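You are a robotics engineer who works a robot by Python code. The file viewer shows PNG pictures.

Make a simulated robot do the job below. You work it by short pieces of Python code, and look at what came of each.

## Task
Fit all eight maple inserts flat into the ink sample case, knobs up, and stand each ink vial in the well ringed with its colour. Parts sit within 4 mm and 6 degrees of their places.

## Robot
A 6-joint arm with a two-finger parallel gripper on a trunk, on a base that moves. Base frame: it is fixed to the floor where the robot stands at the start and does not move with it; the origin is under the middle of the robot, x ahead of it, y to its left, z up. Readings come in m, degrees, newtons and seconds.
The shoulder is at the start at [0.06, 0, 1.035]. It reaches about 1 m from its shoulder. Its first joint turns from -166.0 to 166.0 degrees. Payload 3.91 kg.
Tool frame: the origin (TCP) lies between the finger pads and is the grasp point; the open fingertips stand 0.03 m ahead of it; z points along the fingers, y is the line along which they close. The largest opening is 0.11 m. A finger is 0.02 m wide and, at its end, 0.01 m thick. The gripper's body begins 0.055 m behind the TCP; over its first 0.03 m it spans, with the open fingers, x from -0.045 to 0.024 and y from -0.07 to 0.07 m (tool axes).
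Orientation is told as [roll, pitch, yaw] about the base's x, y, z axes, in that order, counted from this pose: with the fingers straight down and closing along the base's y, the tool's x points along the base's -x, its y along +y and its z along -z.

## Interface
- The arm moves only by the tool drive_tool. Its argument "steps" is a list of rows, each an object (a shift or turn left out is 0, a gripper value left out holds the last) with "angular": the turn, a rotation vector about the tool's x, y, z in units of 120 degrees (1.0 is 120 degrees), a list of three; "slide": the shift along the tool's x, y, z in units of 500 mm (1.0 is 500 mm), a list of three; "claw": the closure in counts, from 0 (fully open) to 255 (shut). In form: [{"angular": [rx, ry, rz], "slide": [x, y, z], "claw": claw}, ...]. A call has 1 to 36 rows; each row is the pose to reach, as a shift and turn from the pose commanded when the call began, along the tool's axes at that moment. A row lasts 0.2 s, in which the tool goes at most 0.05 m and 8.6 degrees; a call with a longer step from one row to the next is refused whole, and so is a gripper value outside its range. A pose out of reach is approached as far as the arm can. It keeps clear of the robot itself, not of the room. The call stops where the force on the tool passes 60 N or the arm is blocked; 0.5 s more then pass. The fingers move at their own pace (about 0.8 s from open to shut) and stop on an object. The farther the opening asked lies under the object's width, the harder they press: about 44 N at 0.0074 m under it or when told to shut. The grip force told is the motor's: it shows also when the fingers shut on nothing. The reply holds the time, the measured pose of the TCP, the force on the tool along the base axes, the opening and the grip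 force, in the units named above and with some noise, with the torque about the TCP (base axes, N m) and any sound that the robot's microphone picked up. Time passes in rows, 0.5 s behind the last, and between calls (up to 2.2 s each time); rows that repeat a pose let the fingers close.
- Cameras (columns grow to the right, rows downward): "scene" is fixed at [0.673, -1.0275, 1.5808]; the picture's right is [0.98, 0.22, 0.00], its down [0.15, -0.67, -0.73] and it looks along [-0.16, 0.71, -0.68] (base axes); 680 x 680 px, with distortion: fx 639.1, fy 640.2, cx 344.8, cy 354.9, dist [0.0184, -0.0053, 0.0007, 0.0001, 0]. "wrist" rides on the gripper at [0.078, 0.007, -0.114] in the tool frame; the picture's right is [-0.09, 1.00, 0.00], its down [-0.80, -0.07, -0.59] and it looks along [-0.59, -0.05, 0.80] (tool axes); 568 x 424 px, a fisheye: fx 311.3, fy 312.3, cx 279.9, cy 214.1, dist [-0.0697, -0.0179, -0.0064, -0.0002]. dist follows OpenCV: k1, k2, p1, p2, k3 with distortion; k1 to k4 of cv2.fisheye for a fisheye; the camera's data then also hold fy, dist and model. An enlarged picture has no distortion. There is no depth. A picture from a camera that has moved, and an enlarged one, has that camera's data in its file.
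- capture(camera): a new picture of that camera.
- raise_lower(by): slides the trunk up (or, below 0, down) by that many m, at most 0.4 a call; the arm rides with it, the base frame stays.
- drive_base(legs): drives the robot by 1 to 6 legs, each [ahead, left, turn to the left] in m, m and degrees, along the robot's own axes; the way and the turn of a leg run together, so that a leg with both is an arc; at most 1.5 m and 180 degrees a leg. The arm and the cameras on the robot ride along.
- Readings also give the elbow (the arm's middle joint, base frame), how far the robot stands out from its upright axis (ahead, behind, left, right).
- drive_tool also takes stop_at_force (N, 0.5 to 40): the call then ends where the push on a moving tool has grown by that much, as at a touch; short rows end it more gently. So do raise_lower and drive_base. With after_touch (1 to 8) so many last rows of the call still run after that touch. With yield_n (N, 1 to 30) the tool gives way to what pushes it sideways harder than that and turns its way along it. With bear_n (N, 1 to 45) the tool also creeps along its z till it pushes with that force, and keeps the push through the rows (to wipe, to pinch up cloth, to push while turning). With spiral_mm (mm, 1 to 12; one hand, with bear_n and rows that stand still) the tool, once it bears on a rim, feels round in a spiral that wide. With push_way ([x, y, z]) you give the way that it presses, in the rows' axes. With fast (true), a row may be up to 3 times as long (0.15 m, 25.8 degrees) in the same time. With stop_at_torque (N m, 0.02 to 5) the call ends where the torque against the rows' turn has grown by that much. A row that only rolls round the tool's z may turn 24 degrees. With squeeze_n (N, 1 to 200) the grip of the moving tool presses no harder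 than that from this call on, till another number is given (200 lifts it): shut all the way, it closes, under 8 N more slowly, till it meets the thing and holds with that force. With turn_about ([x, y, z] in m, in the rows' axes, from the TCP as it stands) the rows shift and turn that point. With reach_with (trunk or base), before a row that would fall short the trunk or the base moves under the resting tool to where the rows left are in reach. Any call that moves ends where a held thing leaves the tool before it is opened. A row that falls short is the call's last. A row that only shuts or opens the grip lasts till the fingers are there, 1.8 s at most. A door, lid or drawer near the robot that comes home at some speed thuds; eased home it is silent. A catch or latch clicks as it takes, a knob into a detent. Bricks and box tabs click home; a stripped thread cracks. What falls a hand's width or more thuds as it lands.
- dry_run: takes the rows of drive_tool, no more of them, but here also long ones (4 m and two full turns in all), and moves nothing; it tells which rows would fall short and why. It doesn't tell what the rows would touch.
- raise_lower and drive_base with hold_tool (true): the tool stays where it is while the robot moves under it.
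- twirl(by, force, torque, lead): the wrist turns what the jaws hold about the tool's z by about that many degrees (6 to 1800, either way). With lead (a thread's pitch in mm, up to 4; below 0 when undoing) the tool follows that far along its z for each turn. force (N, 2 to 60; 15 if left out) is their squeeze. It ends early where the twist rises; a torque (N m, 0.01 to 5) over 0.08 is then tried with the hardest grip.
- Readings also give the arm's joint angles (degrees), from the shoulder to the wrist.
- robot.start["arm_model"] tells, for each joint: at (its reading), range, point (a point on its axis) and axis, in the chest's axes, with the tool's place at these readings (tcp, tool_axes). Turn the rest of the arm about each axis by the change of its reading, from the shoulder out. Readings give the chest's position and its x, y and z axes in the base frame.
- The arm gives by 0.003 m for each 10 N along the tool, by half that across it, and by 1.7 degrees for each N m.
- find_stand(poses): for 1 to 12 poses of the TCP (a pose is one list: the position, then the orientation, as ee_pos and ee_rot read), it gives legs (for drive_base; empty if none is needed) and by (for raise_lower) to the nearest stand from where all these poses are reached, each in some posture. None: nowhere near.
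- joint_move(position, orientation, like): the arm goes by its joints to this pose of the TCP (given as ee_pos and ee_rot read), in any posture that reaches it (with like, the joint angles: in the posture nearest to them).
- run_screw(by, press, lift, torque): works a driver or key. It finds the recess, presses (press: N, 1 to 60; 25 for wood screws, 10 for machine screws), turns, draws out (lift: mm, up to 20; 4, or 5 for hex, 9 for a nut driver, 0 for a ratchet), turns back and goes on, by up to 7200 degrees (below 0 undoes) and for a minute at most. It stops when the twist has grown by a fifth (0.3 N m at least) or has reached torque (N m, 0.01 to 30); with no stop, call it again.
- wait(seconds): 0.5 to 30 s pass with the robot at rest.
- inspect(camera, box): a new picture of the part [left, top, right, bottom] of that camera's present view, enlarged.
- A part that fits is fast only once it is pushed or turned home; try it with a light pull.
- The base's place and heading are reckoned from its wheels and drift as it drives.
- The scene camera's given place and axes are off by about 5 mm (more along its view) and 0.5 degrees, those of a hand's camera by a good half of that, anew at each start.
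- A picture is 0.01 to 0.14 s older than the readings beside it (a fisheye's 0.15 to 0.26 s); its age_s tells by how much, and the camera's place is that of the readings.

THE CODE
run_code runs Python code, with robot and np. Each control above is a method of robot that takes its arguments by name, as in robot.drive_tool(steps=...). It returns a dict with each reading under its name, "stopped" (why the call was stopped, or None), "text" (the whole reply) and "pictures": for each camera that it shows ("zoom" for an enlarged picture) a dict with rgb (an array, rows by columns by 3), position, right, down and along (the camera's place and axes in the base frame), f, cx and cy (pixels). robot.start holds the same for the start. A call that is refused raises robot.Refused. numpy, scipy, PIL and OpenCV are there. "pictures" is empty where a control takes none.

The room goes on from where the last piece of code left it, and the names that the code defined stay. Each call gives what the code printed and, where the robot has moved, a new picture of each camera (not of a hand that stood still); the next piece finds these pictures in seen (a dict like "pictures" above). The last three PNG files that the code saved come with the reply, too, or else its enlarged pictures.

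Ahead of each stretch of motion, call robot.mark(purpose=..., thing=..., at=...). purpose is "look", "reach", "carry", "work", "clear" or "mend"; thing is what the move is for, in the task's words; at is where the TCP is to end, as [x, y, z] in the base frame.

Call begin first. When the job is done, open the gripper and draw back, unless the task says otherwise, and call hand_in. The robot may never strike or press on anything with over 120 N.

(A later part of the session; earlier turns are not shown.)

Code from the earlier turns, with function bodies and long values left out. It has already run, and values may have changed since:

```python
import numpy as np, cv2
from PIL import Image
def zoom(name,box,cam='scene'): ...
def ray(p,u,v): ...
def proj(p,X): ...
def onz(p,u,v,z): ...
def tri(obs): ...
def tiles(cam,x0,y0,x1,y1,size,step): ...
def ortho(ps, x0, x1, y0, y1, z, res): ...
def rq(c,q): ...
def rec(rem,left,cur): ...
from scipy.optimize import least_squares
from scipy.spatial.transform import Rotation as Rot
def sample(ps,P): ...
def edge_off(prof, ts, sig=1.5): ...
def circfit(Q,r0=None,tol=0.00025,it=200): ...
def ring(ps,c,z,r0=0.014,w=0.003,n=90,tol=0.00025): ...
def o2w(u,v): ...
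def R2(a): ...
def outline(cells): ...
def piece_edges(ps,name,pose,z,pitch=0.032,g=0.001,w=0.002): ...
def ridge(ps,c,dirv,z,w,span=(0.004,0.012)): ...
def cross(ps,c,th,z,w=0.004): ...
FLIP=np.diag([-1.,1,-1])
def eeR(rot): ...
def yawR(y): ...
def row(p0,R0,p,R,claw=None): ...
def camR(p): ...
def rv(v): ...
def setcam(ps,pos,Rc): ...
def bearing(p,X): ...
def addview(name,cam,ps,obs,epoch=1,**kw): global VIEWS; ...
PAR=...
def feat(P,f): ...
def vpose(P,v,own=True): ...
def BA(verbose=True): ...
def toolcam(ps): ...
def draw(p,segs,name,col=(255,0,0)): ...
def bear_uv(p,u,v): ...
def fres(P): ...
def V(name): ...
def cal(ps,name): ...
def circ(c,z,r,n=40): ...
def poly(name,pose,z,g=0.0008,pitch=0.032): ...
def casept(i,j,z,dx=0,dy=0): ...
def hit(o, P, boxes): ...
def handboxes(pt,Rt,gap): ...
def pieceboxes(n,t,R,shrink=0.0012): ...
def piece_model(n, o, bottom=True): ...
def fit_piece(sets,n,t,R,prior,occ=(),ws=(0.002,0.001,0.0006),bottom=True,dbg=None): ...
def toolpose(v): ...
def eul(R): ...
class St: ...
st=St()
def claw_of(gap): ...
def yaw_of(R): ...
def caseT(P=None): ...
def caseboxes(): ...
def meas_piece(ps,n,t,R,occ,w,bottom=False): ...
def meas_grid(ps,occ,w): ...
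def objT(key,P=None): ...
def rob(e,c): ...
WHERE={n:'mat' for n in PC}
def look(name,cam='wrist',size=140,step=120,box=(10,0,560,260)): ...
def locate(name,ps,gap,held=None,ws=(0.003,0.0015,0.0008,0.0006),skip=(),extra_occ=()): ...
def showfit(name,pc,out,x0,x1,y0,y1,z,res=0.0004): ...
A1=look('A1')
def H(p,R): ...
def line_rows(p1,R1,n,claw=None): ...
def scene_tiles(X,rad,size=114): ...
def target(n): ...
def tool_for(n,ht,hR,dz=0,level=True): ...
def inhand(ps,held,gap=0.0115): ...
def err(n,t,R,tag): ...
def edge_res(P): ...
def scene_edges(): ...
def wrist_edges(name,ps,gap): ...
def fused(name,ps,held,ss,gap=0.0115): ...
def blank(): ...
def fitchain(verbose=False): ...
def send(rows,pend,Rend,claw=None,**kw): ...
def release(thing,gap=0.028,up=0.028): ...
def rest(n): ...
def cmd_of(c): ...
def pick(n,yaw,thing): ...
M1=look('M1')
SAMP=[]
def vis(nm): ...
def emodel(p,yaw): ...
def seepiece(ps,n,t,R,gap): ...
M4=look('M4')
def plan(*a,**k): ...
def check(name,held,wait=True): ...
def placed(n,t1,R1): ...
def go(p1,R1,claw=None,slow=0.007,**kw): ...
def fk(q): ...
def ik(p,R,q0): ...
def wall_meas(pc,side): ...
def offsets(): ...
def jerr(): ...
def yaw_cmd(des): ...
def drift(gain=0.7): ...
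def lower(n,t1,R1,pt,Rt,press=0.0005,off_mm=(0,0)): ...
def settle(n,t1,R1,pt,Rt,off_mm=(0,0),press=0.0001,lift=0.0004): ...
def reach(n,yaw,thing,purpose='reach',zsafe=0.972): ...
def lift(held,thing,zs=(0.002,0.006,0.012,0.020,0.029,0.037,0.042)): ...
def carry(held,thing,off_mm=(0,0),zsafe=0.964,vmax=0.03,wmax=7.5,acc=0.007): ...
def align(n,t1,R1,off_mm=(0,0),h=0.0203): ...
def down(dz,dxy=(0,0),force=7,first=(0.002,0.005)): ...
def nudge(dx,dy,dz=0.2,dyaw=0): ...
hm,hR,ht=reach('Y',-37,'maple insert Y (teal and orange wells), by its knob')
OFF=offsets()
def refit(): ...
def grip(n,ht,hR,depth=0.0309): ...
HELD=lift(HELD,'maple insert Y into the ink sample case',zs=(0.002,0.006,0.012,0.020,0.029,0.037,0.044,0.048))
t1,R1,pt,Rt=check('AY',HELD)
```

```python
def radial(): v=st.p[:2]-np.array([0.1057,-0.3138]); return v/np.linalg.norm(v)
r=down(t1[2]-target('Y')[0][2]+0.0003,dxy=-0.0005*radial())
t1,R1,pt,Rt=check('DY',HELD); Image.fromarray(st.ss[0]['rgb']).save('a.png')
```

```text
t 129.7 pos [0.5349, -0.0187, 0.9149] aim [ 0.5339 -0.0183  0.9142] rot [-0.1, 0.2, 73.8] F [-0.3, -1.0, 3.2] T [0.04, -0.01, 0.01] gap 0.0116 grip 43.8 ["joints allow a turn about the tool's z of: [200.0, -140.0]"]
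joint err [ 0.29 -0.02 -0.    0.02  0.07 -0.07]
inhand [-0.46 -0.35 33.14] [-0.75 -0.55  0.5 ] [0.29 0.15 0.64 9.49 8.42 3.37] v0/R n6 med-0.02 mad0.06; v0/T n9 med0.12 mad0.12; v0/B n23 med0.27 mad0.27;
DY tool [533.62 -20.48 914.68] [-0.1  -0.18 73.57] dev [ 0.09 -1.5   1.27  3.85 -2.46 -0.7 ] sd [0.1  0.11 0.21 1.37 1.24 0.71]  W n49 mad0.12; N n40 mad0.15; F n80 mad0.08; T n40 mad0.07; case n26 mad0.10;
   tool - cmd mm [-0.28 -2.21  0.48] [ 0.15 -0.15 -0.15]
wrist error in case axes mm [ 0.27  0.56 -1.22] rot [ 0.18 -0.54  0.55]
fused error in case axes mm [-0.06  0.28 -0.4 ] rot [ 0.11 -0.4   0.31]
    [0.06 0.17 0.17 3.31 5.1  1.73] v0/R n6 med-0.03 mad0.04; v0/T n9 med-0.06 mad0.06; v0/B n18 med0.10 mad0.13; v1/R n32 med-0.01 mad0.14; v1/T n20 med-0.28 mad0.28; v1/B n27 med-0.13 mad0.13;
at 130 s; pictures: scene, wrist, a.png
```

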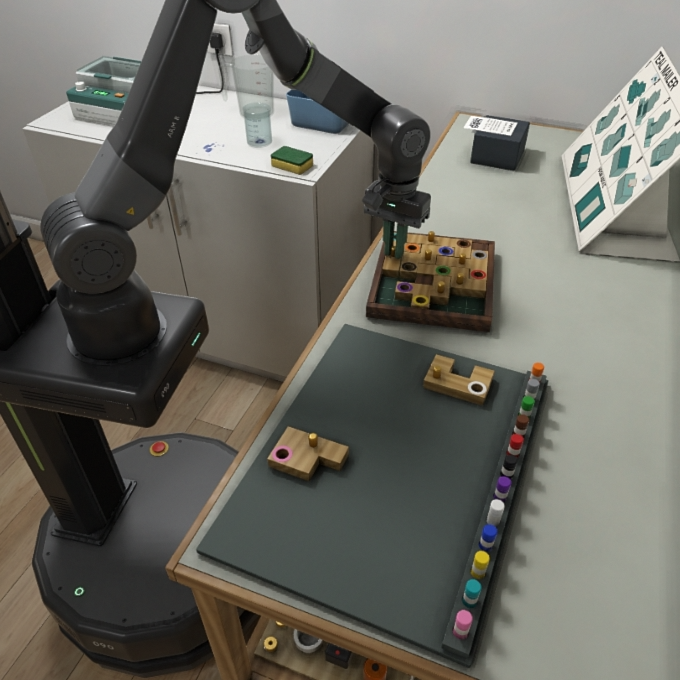

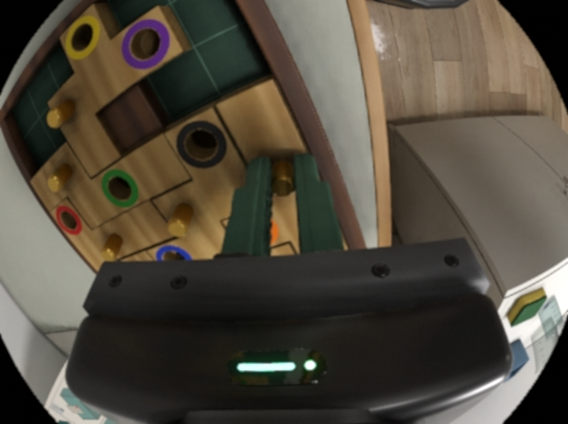

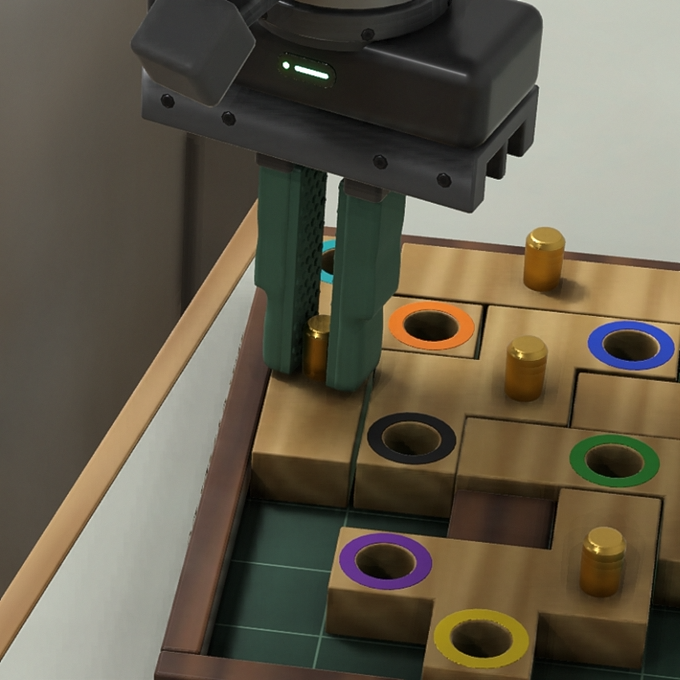

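```python
placed('Y',t1,R1); r=release('maple insert Y')
hm,hR,ht=reach('P',56,'maple insert P (pink well), by its knob'); refit()
for n in 'YWL': ss=rest(n)
OFF=offsets()
assert np.linalg.norm(hm-ht)<0.001
HELD=grip('P',(hm+ht)/2,hR,0.0310)
assert HELD[1][2]<0.033
HELD=lift(HELD,'maple insert P into the ink sample case'); blank()
```

```text
t 131.9 pos [0.5345, -0.0192, 0.9411] aim [ 0.5339 -0.0183  0.9422] rot [-0.1, 0.3, 73.8] F [-0.9, -0.3, -0.9] T [0.0, 0.01, -0.02] gap 0.0282 grip 0.1 ["joints allow a turn about the tool's z of: [200.0, -140.0]"]
t 136.7 pos [0.5014, -0.4942, 0.917] aim [ 0.5016 -0.4927  0.918 ] rot [-0.2, 0.0, 56.2] F [0.1, -0.3, -0.4] T [0.0, 0.03, 0.01] gap 0.0303 grip 0.0 ["joints allow a turn about the tool's z of: [240.0, -100.0]"]
RP49 tool [ 500.43 -493.04  918.44] [-0.05 -0.22 55.92] dev [ 0.29  0.56  1.23  0.91  1.39 -2.51] sd [0.21 0.27 0.38 4.75 4.71 3.66]  P n79 mad0.11;
   tool - cmd mm [-1.16 -0.33  0.47] [ 0.15 -0.17 -0.08]
from map [-1.87 -0.89 39.81]
in tool frame [-1.76 -0.89 39.67] [-0.42 -0.02 -0.02] [0.09 0.1  0.23 4.95 5.04 2.41] v0/R n40 med0.13 mad0.13; v0/T n39 med-0.09 mad0.09; v0/B n26 med-0.13 mad0.13;
scale -0.0044 mount [0.11 0.36] chain [-0.21 -0.54  0.06  0.16 -0.9  -0.72] rms [0.57 0.64 0.48 3.62 2.84 2.28]
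rest error in case axes mm [-0.16  0.1   0.  ] rot [-0.01 -0.01  0.14]
    [0.05 0.11 0.05 0.49 0.49 1.07] v0/R n80 med-0.03 mad0.09; v0/T n54 med-0.05 mad0.05;
rest error in case axes mm [ 0.32  1.04 -0.01] rot [-0.03  0.02  0.41]
    [0.04 0.09 0.05 0.47 0.48 0.98] v0/R n80 med0.01 mad0.08; v0/T n63 med-0.01 mad0.06;
rest error in case axes mm [ 0.09  0.64 -0.  ] rot [ 0.   -0.   -0.05]
    [0.04 0.13 0.05 0.5  0.49 1.76] v0/R n40 med0.00 mad0.03; v0/T n58 med0.01 mad0.05;
{'U': array([0.03, 0.55]), 'P': array([0.05, 0.5 ])} min gap 1.03
t 138.5 pos [0.5007, -0.4921, 0.9087] aim [ 0.5029 -0.4921  0.9092] rot [-0.1, 0.0, 56.2] F [0.9, 0.0, -0.8] T [0.0, 0.02, 0.01] gap 0.0112 grip 44.0 ['mean force: [0.11, -0.02, -0.12]', "joints allow a turn about the tool's z of: [240.0, -100.0]"]
inhand [ 1.09  0.09 31.22] [-0.14 -0.05  0.56] [0.08 0.09 0.18 4.29 4.52 2.23] v0/R n40 med0.11 mad0.11; v0/T n42 med-0.09 mad0.09; v0/B n26 med-0.10 mad0.10;
[ -0.74   0.07 -65.63]
t 140.2 pos [0.5033, -0.4922, 0.9519] aim [ 0.5029 -0.4921  0.9512] rot [-0.1, -0.1, 56.2] F [0.2, -0.2, -1.6] T [0.02, -0.02, 0.01] gap 0.0112 grip 43.8 ["joints allow a turn about the tool's z of: [240.0, -100.0]"]
inhand [ 1.09  0.05 31.25] [-0.04  0.01  0.04] [0.08 0.09 0.18 4.36 4.52 2.22] v0/R n40 med0.12 mad0.12; v0/T n42 med-0.05 mad0.05; v0/B n26 med-0.11 mad0.11;
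at 140 s; pictures: scene, wrist, none.png
```

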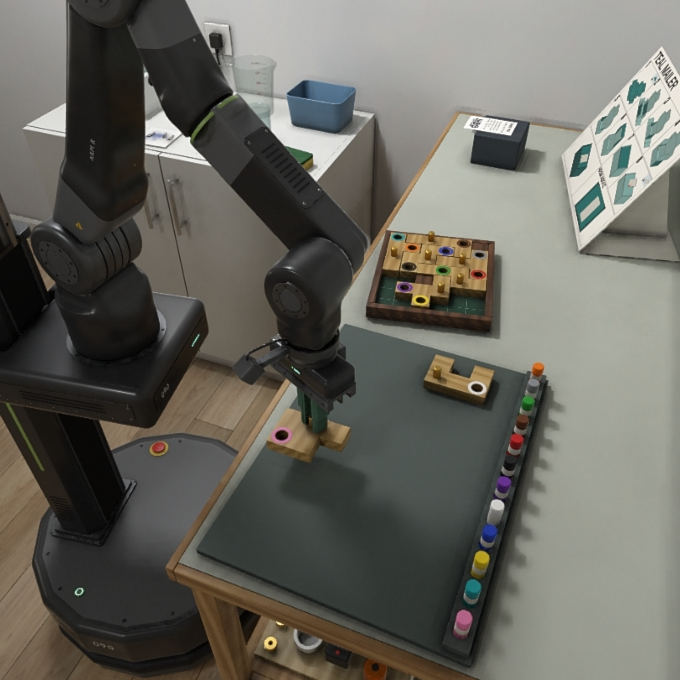

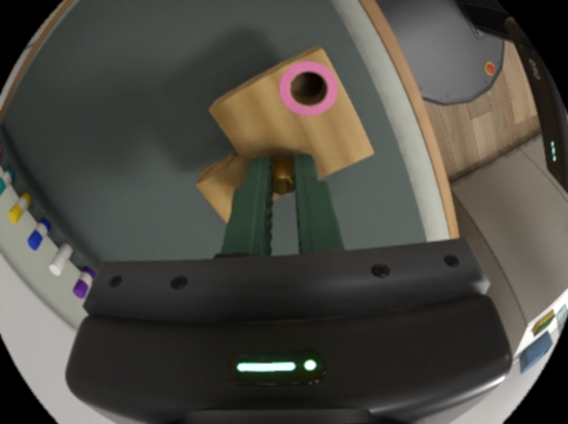

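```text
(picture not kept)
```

```python
r=carry(HELD,'maple insert P into the ink sample case',off_mm=OFF['P'],zsafe=0.965,acc=0.008)
t1,R1,pt,Rt=check('HP',HELD); print(jerr().round(2)); Image.fromarray(st.ss[0]['rgb']).save('a.png')
```

```text
t 146.9 pos [0.6658, -0.1434, 0.9361] aim [ 0.6664 -0.1442  0.9371] rot [0.0, 0.0, -112.1] F [-0.5, -1.1, -0.8] T [-0.05, 0.01, -0.02] gap 0.0112 grip 44.3 ["joints allow a turn about the tool's z of: [30.0, -300.0]"]
inhand [ 1.11 -0.02 31.02] [-0.12  0.18  0.26] [0.09 0.1  0.19 3.96 4.52 2.29] v0/R n40 med0.10 mad0.10; v0/T n42 med-0.06 mad0.07; v0/B n26 med-0.06 mad0.06;
HP tool [ 665.38 -144.59  937.13] [   0.03   -0.17 -112.3 ] dev [ 1.09 -1.99  0.18 -0.85 -2.25 -1.29] sd [0.15 0.14 0.18 1.11 1.44 0.72]  W n80 mad0.07; N n38 mad0.13; F n63 mad0.14; L n18 mad0.04; T n51 mad0.11; Y n80 mad0.08; case n8 mad0.07;
   tool - cmd mm [-0.98 -0.36 -0.  ] [-0.17  0.04 -0.07]
wrist error in case axes mm [-0.93  0.05 23.34] rot [ 0.74 -0.22  0.19]
fused error in case axes mm [-0.9  -0.11 23.11] rot [0.65 0.03 0.3 ]
    [0.06 0.07 0.08 3.58 2.19 1.9 ] v0/R n40 med0.07 mad0.07; v0/T n42 med-0.13 mad0.13; v0/B n26 med-0.22 mad0.22; v1/R n25 med0.04 mad0.11; v1/T n41 med-0.13 mad0.13; v1/B n27 med0.00 mad0.06;
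[ 0.1  -0.12  0.14 -0.01 -0.07 -0.01]
at 147 s; pictures: scene, wrist, a.png
```

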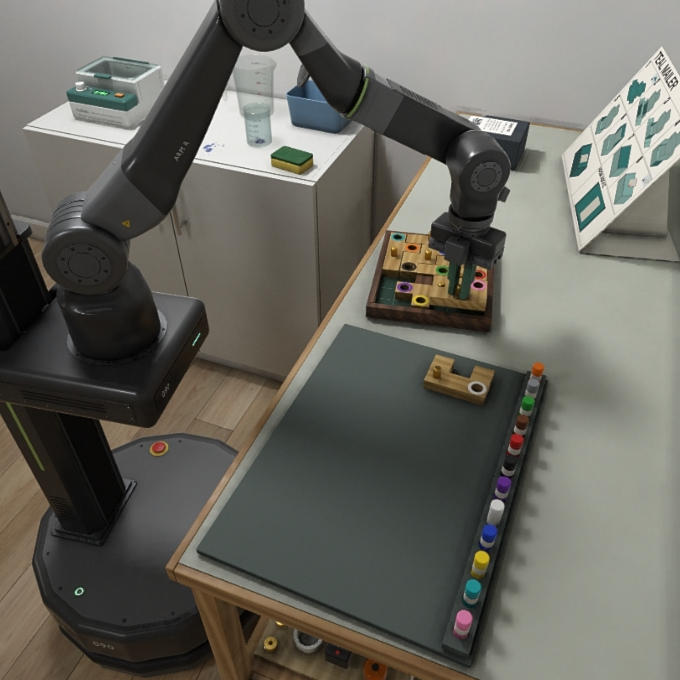

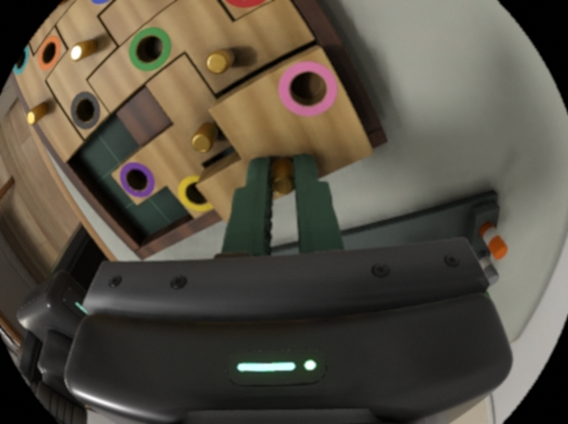

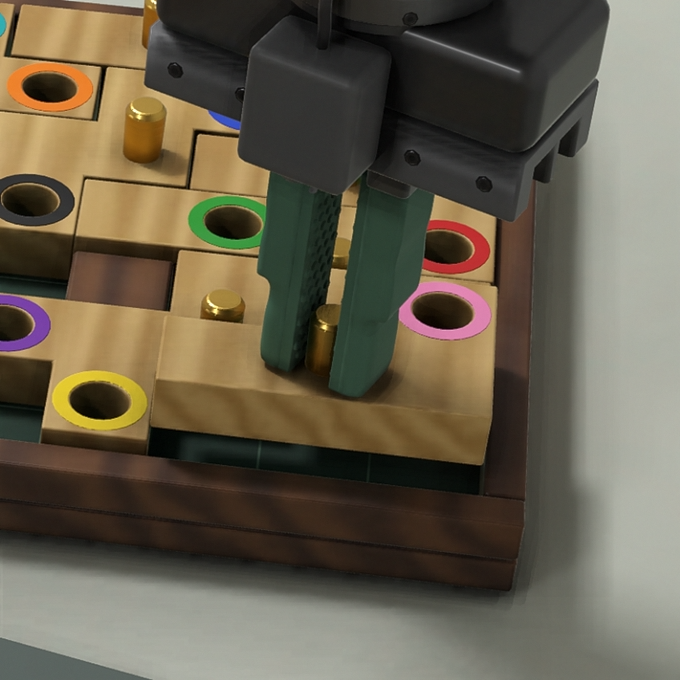

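```python
r=down(t1[2]-target('P')[0][2]+0.0004,dxy=0.0008*radial(),first=(0.001,0.004))
t1,R1,pt,Rt=check('DP',HELD); Image.fromarray(st.ss[0]['rgb']).save('a.png')
```

```text
t 149.2 pos [0.6666, -0.1433, 0.9137] aim [ 0.6671 -0.144   0.9136] rot [0.0, 0.0, -112.1] F [0.0, 0.0, -0.6] T [0.01, 0.03, 0.03] gap 0.0112 grip 43.8 ["joints allow a turn about the tool's z of: [30.0, -300.0]"]
joint err [ 0.09 -0.11  0.   -0.01  0.07 -0.  ]
inhand [ 1.29 -0.2  30.89] [-0.31  0.41  0.08] [0.1  0.12 0.21 4.36 4.95 2.89] v0/R n40 med0.13 mad0.13; v0/T n41 med-0.05 mad0.06; v0/B n23 med-0.27 mad0.27;
DP tool [ 667.15 -144.75  914.39] [  -0.08   -0.11 -112.39] dev [ 0.12 -0.34  0.92  1.17 -1.   -2.09] sd [0.1  0.09 0.16 0.93 1.34 0.62]  W n80 mad0.08; N n40 mad0.04; F n77 mad0.20; L n6 mad0.08; T n47 mad0.05; Y n65 mad0.09; case n8 mad0.05;
   tool - cmd mm [ 0.02 -0.75  0.77] [-0.07  0.11 -0.16]
wrist error in case axes mm [0.7  0.12 0.73] rot [ 1.02 -0.38 -0.09]
fused error in case axes mm [ 0.74 -0.1   0.6 ] rot [ 0.71 -0.16  0.13]
    [0.06 0.07 0.1  3.95 2.34 2.  ] v0/R n40 med0.11 mad0.11; v0/T n42 med-0.14 mad0.14; v0/B n22 med-0.40 mad0.40; v1/R n26 med0.09 mad0.14; v1/T n37 med-0.04 mad0.04;
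at 150 s; pictures: scene, wrist, a.png
```

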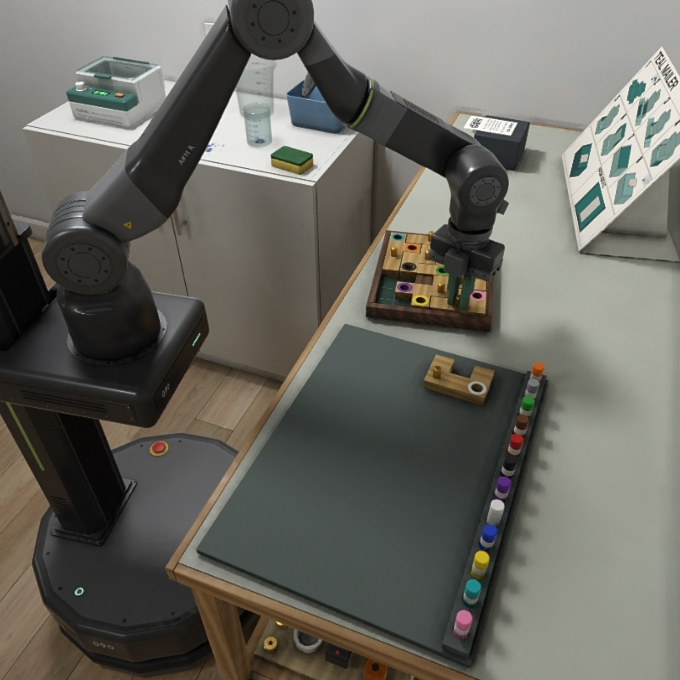

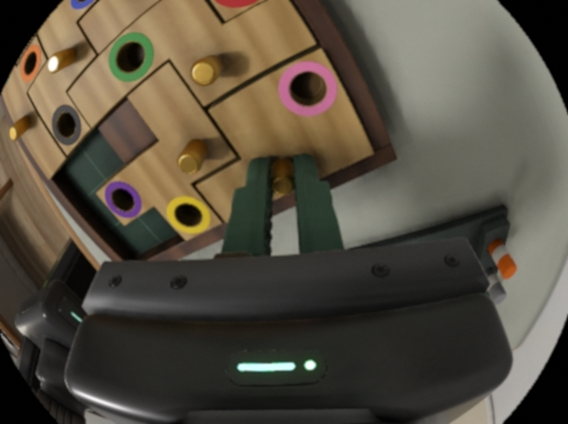

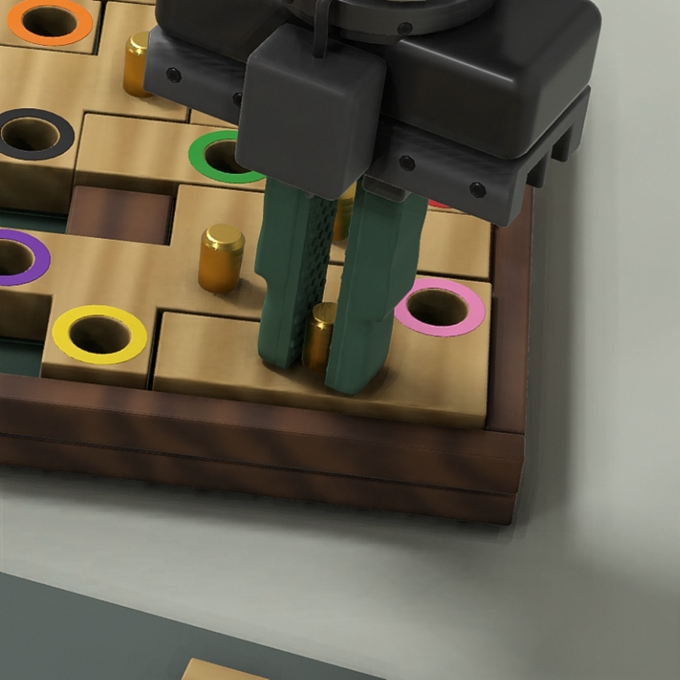

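```python
placed('P',t1,R1); r=release('maple insert P')
hm,hR,ht=reach('U',10,'maple insert U (white well), by its knob',zsafe=0.965)
print(hm,ht); blank()
```

```text
t 151.4 pos [0.6661, -0.1426, 0.9423] aim [ 0.6671 -0.144   0.9416] rot [-0.1, -0.1, -112.1] F [-0.3, -0.2, -0.1] T [0.02, -0.02, 0.0] gap 0.0284 grip 0.1 ["joints allow a turn about the tool's z of: [30.0, -300.0]"]
t 156.0 pos [0.6528, -0.3217, 0.9164] aim [ 0.6529 -0.3215  0.9173] rot [0.1, 0.0, 10.2] F [0.0, -0.2, -0.8] T [-0.04, -0.01, 0.0] gap 0.0301 grip 0.1 ["joints allow a turn about the tool's z of: [170.0, -160.0]"]
RU55 tool [ 651.81 -322.44  918.28] [ 0.18 -0.19  9.73] dev [-0.48 -0.11  0.67  0.12 -0.42 -3.72] sd [0.29 0.15 0.26 0.96 1.35 1.1 ]  W n17 mad0.06; U n23 mad0.06; N n28 mad0.04; F n80 mad0.12; P n8 mad0.20; T n62 mad0.17; case n7 mad0.04;
   tool - cmd mm [-1.08 -0.92  0.94] [ 0.21 -0.15 -0.27]
from map [-0.74  1.46 39.64]
in tool frame [-0.29  1.36 39.1 ] [-0.1   0.07 -0.04] [0.25 0.21 0.41 8.77 6.67 4.84] v0/R n9 med-0.02 mad0.03; v0/T n14 med-0.06 mad0.06; v0/B n32 med-0.00 mad0.05;
[-0.00074075  0.00145918  0.0396388 ] [-0.00029209  0.00136375  0.03910428]
at 157 s; pictures: scene, wrist, none.png
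```

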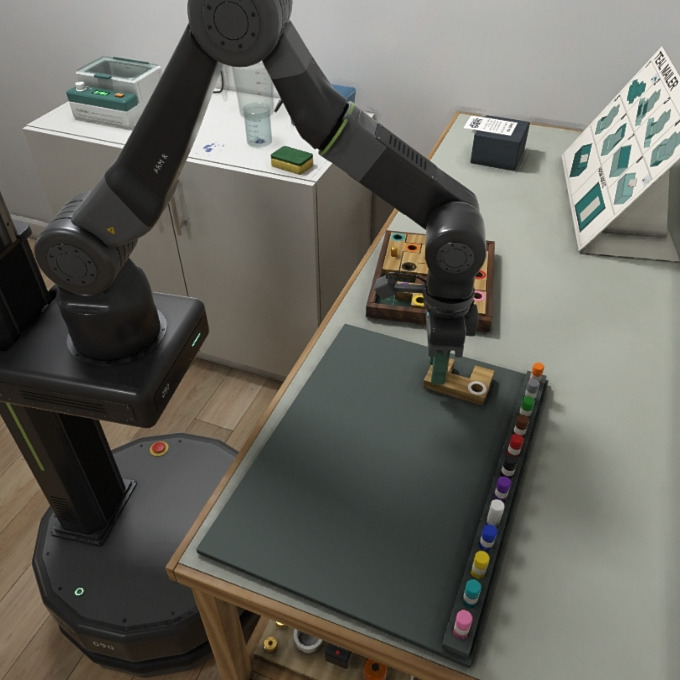

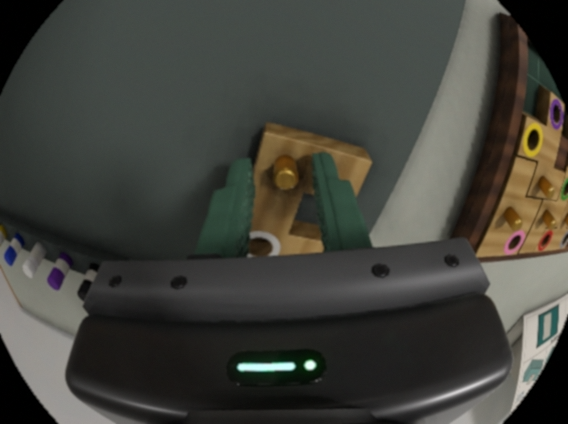

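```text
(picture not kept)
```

```python
HELD=grip('U',(hm+ht)/2,hR,0.0308)
assert HELD[1][2]<0.033
HELD=lift(HELD,'maple insert U into the ink sample case'); blank()
```

```text
t 158.0 pos [0.6537, -0.3219, 0.9085] aim [ 0.6531 -0.3199  0.9088] rot [-0.1, 0.1, 10.0] F [-0.1, 0.3, -0.1] T [-0.03, -0.04, 0.01] gap 0.011 grip 43.9 ['mean force: [-0.03, 0.11, 0.11]', "joints allow a turn about the tool's z of: [170.0, -160.0]"]
inhand [ 0.77  0.09 30.02] [0.04 0.   0.29] [0.33 0.24 0.59 9.52 8.57 5.63] v0/T n14 med-0.00 mad0.02; v0/B n24 med-0.05 mad0.08;
[ -0.29   0.19 -19.63]
t 159.8 pos [0.6528, -0.3212, 0.9488] aim [ 0.6531 -0.3199  0.9508] rot [-0.1, 0.1, 10.0] F [0.0, 0.0, -0.7] T [0.03, 0.02, 0.0] gap 0.011 grip 44.0 ["joints allow a turn about the tool's z of: [170.0, -160.0]"]
inhand [ 0.87  0.06 29.95] [ 0.03  0.02 -0.  ] [0.33 0.24 0.59 9.55 8.7  5.63] v0/T n14 med0.00 mad0.02; v0/B n24 med-0.03 mad0.07;
at 160 s; pictures: scene, wrist, none.png
```

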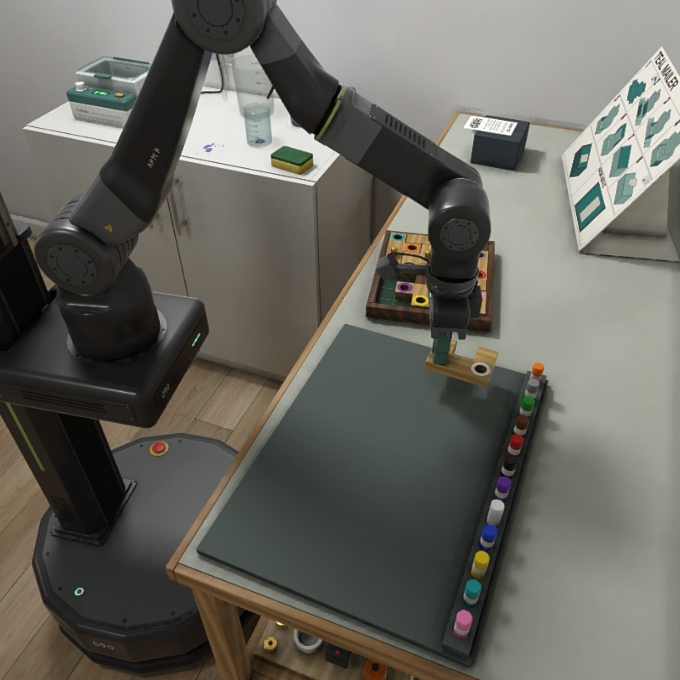

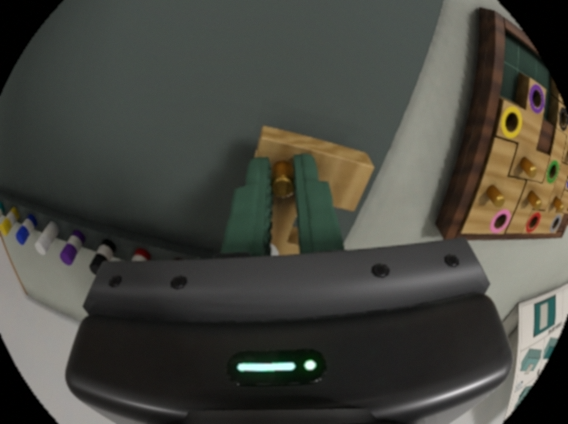

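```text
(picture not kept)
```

```python
HELD=('U',HELD[1]+[-0.0004,0,0.0007],HELD[2])
r=carry(HELD,'maple insert U into the ink sample case',off_mm=OFF['U'],zsafe=0.964,wmax=6)
t1,R1,pt,Rt=check('HU',HELD); print(jerr().round(2)); Image.fromarray(st.ss[0]['rgb']).save('a.png')
```

```text
t 164.1 pos [0.5362, -0.0834, 0.9352] aim [ 0.5367 -0.0835  0.9366] rot [-0.1, -0.2, -68.3] F [-0.5, -0.9, -0.3] T [0.05, 0.01, 0.0] gap 0.011 grip 43.4 ["joints allow a turn about the tool's z of: [60.0, -270.0]"]
inhand [ 0.85  0.04 30.  ] [0.02 0.02 0.03] [0.34 0.24 0.62 9.67 9.2  5.68] v0/T n14 med-0.00 mad0.03; v0/B n24 med-0.07 mad0.09;
HU tool [535.56 -83.59 937.34] [ -0.11  -0.27 -68.44] dev [ 0.41 -1.05  1.32  0.68 -0.97 -1.46] sd [0.1  0.14 0.24 1.56 1.33 0.67]  W n80 mad0.08; N n40 mad0.06; F n3 mad0.40; P n4 mad0.09; L n40 mad0.09; T n80 mad0.07; Y n65 mad0.07;
   tool - cmd mm [-1.12 -0.13  0.69] [-0.29  0.   -0.26]
wrist error in case axes mm [-1.01  1.68 24.56] rot [-0.06  0.26 -0.23]
fused error in case axes mm [-0.72  1.39 23.59] rot [-0.28 -0.03 -0.43]
    [0.08 0.12 0.13 1.79 2.95 1.58] v0/T n14 med-0.05 mad0.05; v0/B n24 med-0.07 mad0.07; v1/R n40 med0.02 mad0.03; v1/T n38 med-0.06 mad0.07; v1/B n47 med-0.13 mad0.13;
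[-0.03 -0.06 -0.01 -0.09  0.12  0.35]
at 165 s; pictures: scene, wrist, a.png
```

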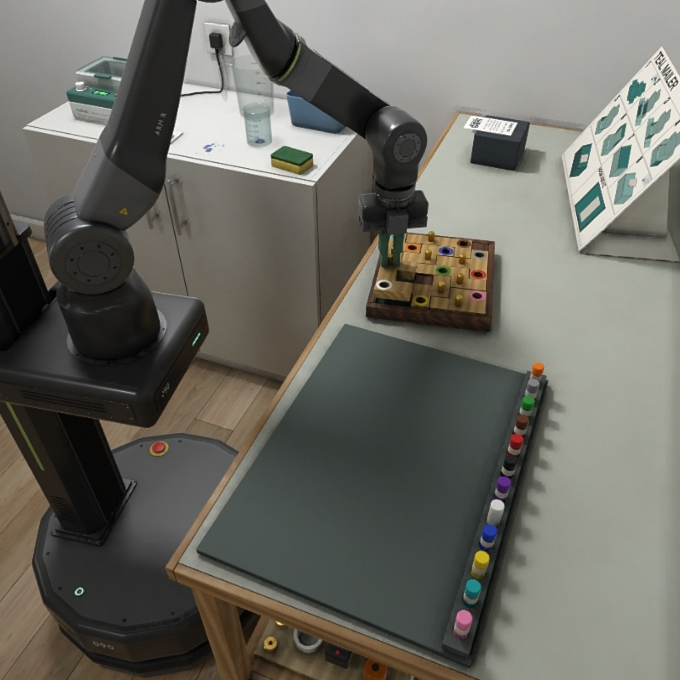

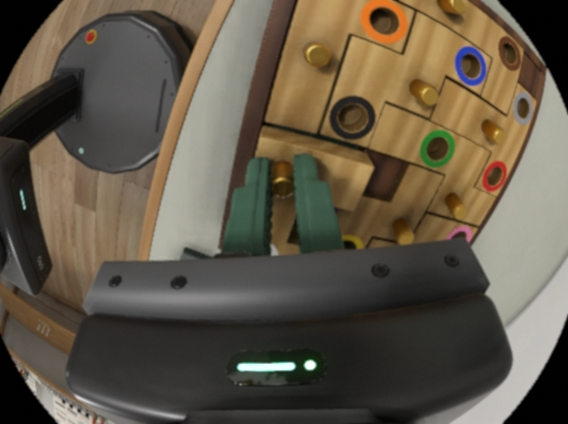

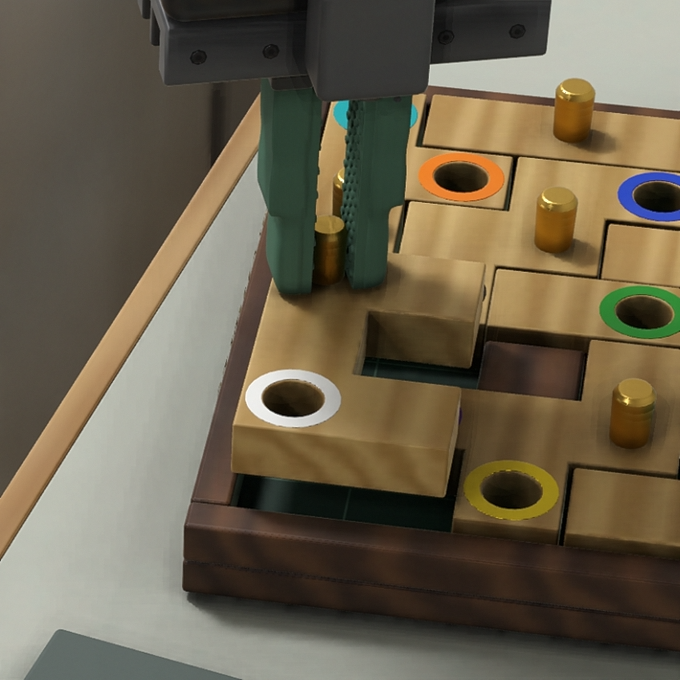

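```python
r=align('U',t1,R1,(-0.1,0.5),h=0.0200)
t1,R1,pt,Rt=check('AU',HELD)
t0,R0p=objT(('in','F')); g=ring(st.ss,t0+R0p@[0.032,0.032,0],PAR['zc'][0]); print(g,(g[0]-(t0+R0p@[0.032,0.032,0]))*1e3); blank()
```

```text
align [ 0.66 -0.86 -3.59] 0.43
t 165.5 pos [0.5356, -0.0854, 0.9331] aim [ 0.5373 -0.0843  0.9331] rot [-0.2, 0.0, -67.6] F [0.5, 0.0, -0.5] T [0.02, 0.03, 0.0] gap 0.011 grip 44.0 ["joints allow a turn about the tool's z of: [70.0, -270.0]"]
joint err [ 0.14 -0.12 -0.02 -0.09  0.3  -0.07]
inhand [ 0.92  0.01 29.9 ] [ 0.01 -0.09 -0.  ] [0.32 0.24 0.59 9.56 8.43 5.65] v0/T n14 med0.00 mad0.05; v0/B n24 med-0.06 mad0.08;
AU tool [536.29 -85.64 934.55] [ -0.21  -0.26 -67.94] dev [ 0.63 -1.18  1.08  0.31 -1.64 -1.62] sd [0.1  0.14 0.24 1.66 1.31 0.68]  W n80 mad0.08; N n40 mad0.06; F n2 mad0.48; L n40 mad0.09; T n80 mad0.07; Y n67 mad0.08;
   tool - cmd mm [-1.05 -1.32  1.49] [-0.32  0.09 -0.01]
wrist error in case axes mm [-0.46 -0.36 21.88] rot [-0.21  0.36  0.24]
fused error in case axes mm [-0.18 -0.65 20.92] rot [-0.3   0.06  0.07]
    [0.08 0.12 0.14 1.79 3.   1.57] v0/T n14 med-0.04 mad0.04; v0/B n24 med-0.06 mad0.06; v1/R n40 med0.03 mad0.03; v1/T n38 med-0.04 mad0.07; v1/B n47 med-0.16 mad0.18;
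(array([ 0.60292631, -0.14487256,  0.88276752]), np.float64(0.013885789794069889), np.float64(0.8888888888888888), np.float64(7.970363699653998e-05)) [0.11114433 0.15949851 0.        ]
at 166 s; pictures: scene, wrist, none.png
```

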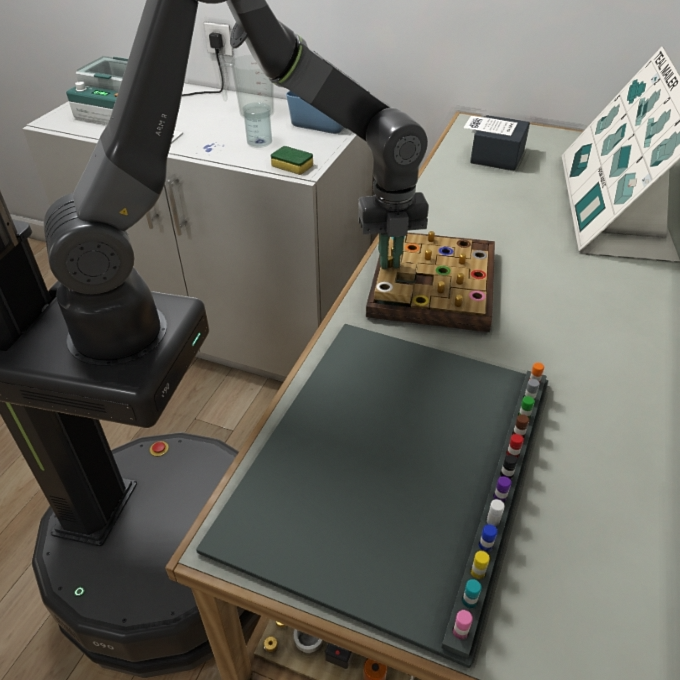

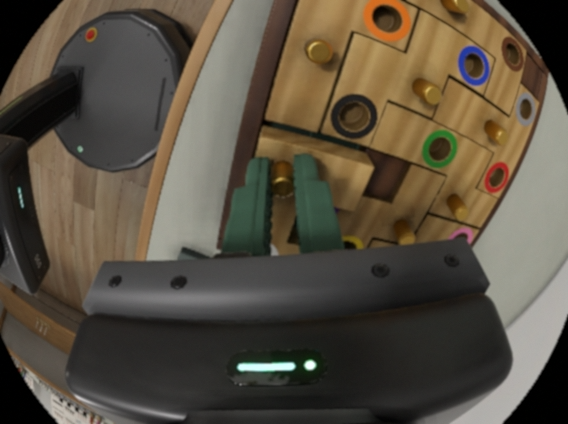

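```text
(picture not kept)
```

```python
r=down(t1[2]-target('U')[0][2]+0.0002,dxy=np.array([0.0,0.0010]),first=(0.0003,0.0012,0.004))
t1,R1,pt,Rt=check('DU',HELD); Image.fromarray(st.ss[0]['rgb']).save('a.png')
```

```text
t 167.7 pos [0.5373, -0.083, 0.9129] aim [ 0.5373 -0.0833  0.9119] rot [-0.2, 0.0, -67.6] F [-3.2, -0.3, 5.7] T [0.01, 0.08, -0.02] gap 0.011 grip 43.9 ["joints allow a turn about the tool's z of: [70.0, -270.0]"]
joint err [ 0.14  0.1  -0.36  0.01  0.51 -0.16]
inhand [ 1.06  0.67 31.13] [-0.07  0.04  0.35] [0.48 0.29 0.64 9.77 9.75 6.37] v0/T n12 med-0.00 mad0.04; v0/B n9 med0.01 mad0.09;
DU tool [537.74 -83.82 913.71] [ -0.24  -0.25 -67.94] dev [ 0.61 -1.8  -0.21 -0.08 -1.69 -1.07] sd [0.09 0.1  0.21 1.51 1.18 0.66]  W n77 mad0.08; N n40 mad0.04; L n40 mad0.07; T n80 mad0.08; Y n70 mad0.08;
   tool - cmd mm [ 0.41 -0.5   1.77] [-0.32  0.13 -0.01]
wrist error in case axes mm [ 1.61  1.75 -0.19] rot [-0.06  0.48  0.6 ]
fused error in case axes mm [1.22 0.66 0.38] rot [-0.27  0.25  0.15]
    [0.09 0.26 0.21 1.95 3.44 1.91] v0/T n14 med-0.02 mad0.03; v0/B n5 med0.28 mad0.28; v1/R n40 med0.04 mad0.05; v1/T n38 med-0.02 mad0.04; v1/B n12 med0.17 mad0.36;
at 168 s; pictures: scene, wrist, a.png
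```

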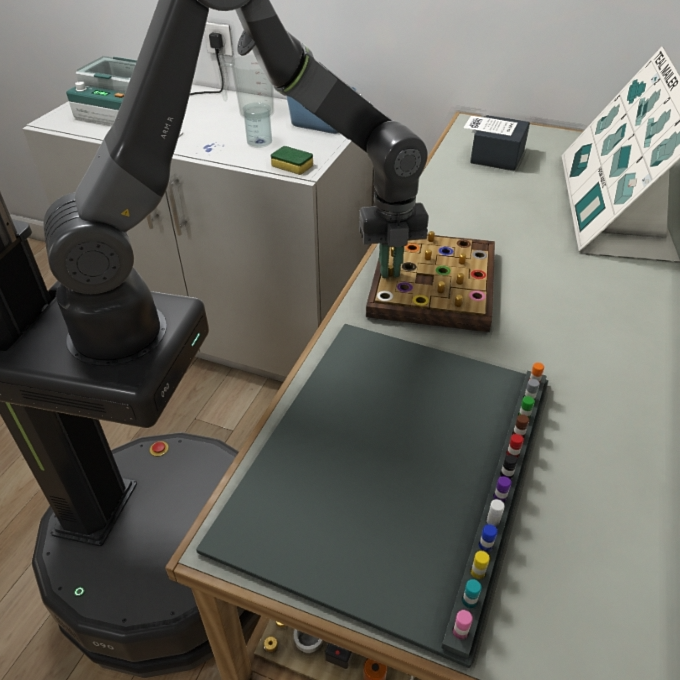

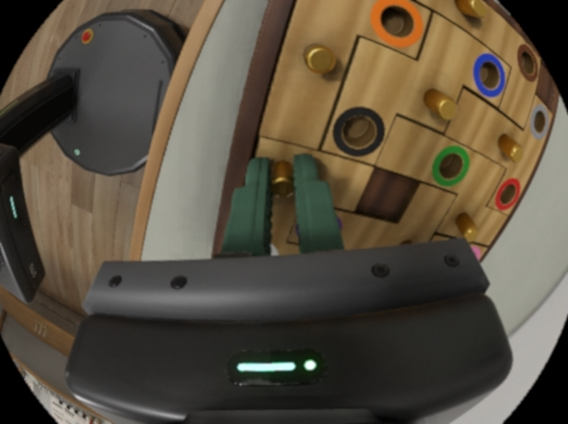

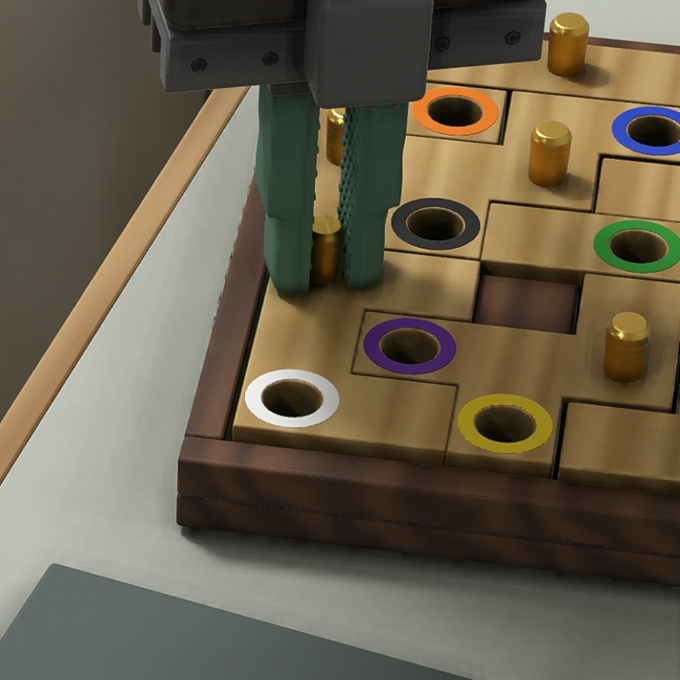

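```python
placed('U',t1,R1); r=release('maple insert U')
SR=cal(tiles('scene',440,350,560,660,114,70),'S0')
VC=['orange','grey','green','brown','red','black','purple','white','blue','yellow','teal','pink']
sc=cal([robot.capture(camera='scene')['pictures']['scene']],'S0')[0]
M4c=cal(M4,'M4'); M1c=cal(M1,'M1'); A1c=cal(A1,'A1')
for nm,ps in (('a',SR),('b',M1c),('c',M4c)):
    Image.fromarray(ortho(ps,0.68,0.86,-0.74,-0.26,0.912,0.0005)).save(nm+'.png')
Image.fromarray(np.hstack([np.array(Image.open(n+'.png')) for n in 'abc'])).save('d.png')
import os
for n in 'abc': os.remove(n+'.png')
```

```text
t 170.2 pos [0.5355, -0.0833, 0.9393] aim [ 0.5373 -0.0833  0.9399] rot [-0.3, 0.0, -67.6] F [0.0, -0.1, 0.7] T [-0.01, -0.02, 0.0] gap 0.0281 grip 0.0 ["joints allow a turn about the tool's z of: [60.0, -270.0]"]
at 170 s; pictures: scene, wrist, d.png
```

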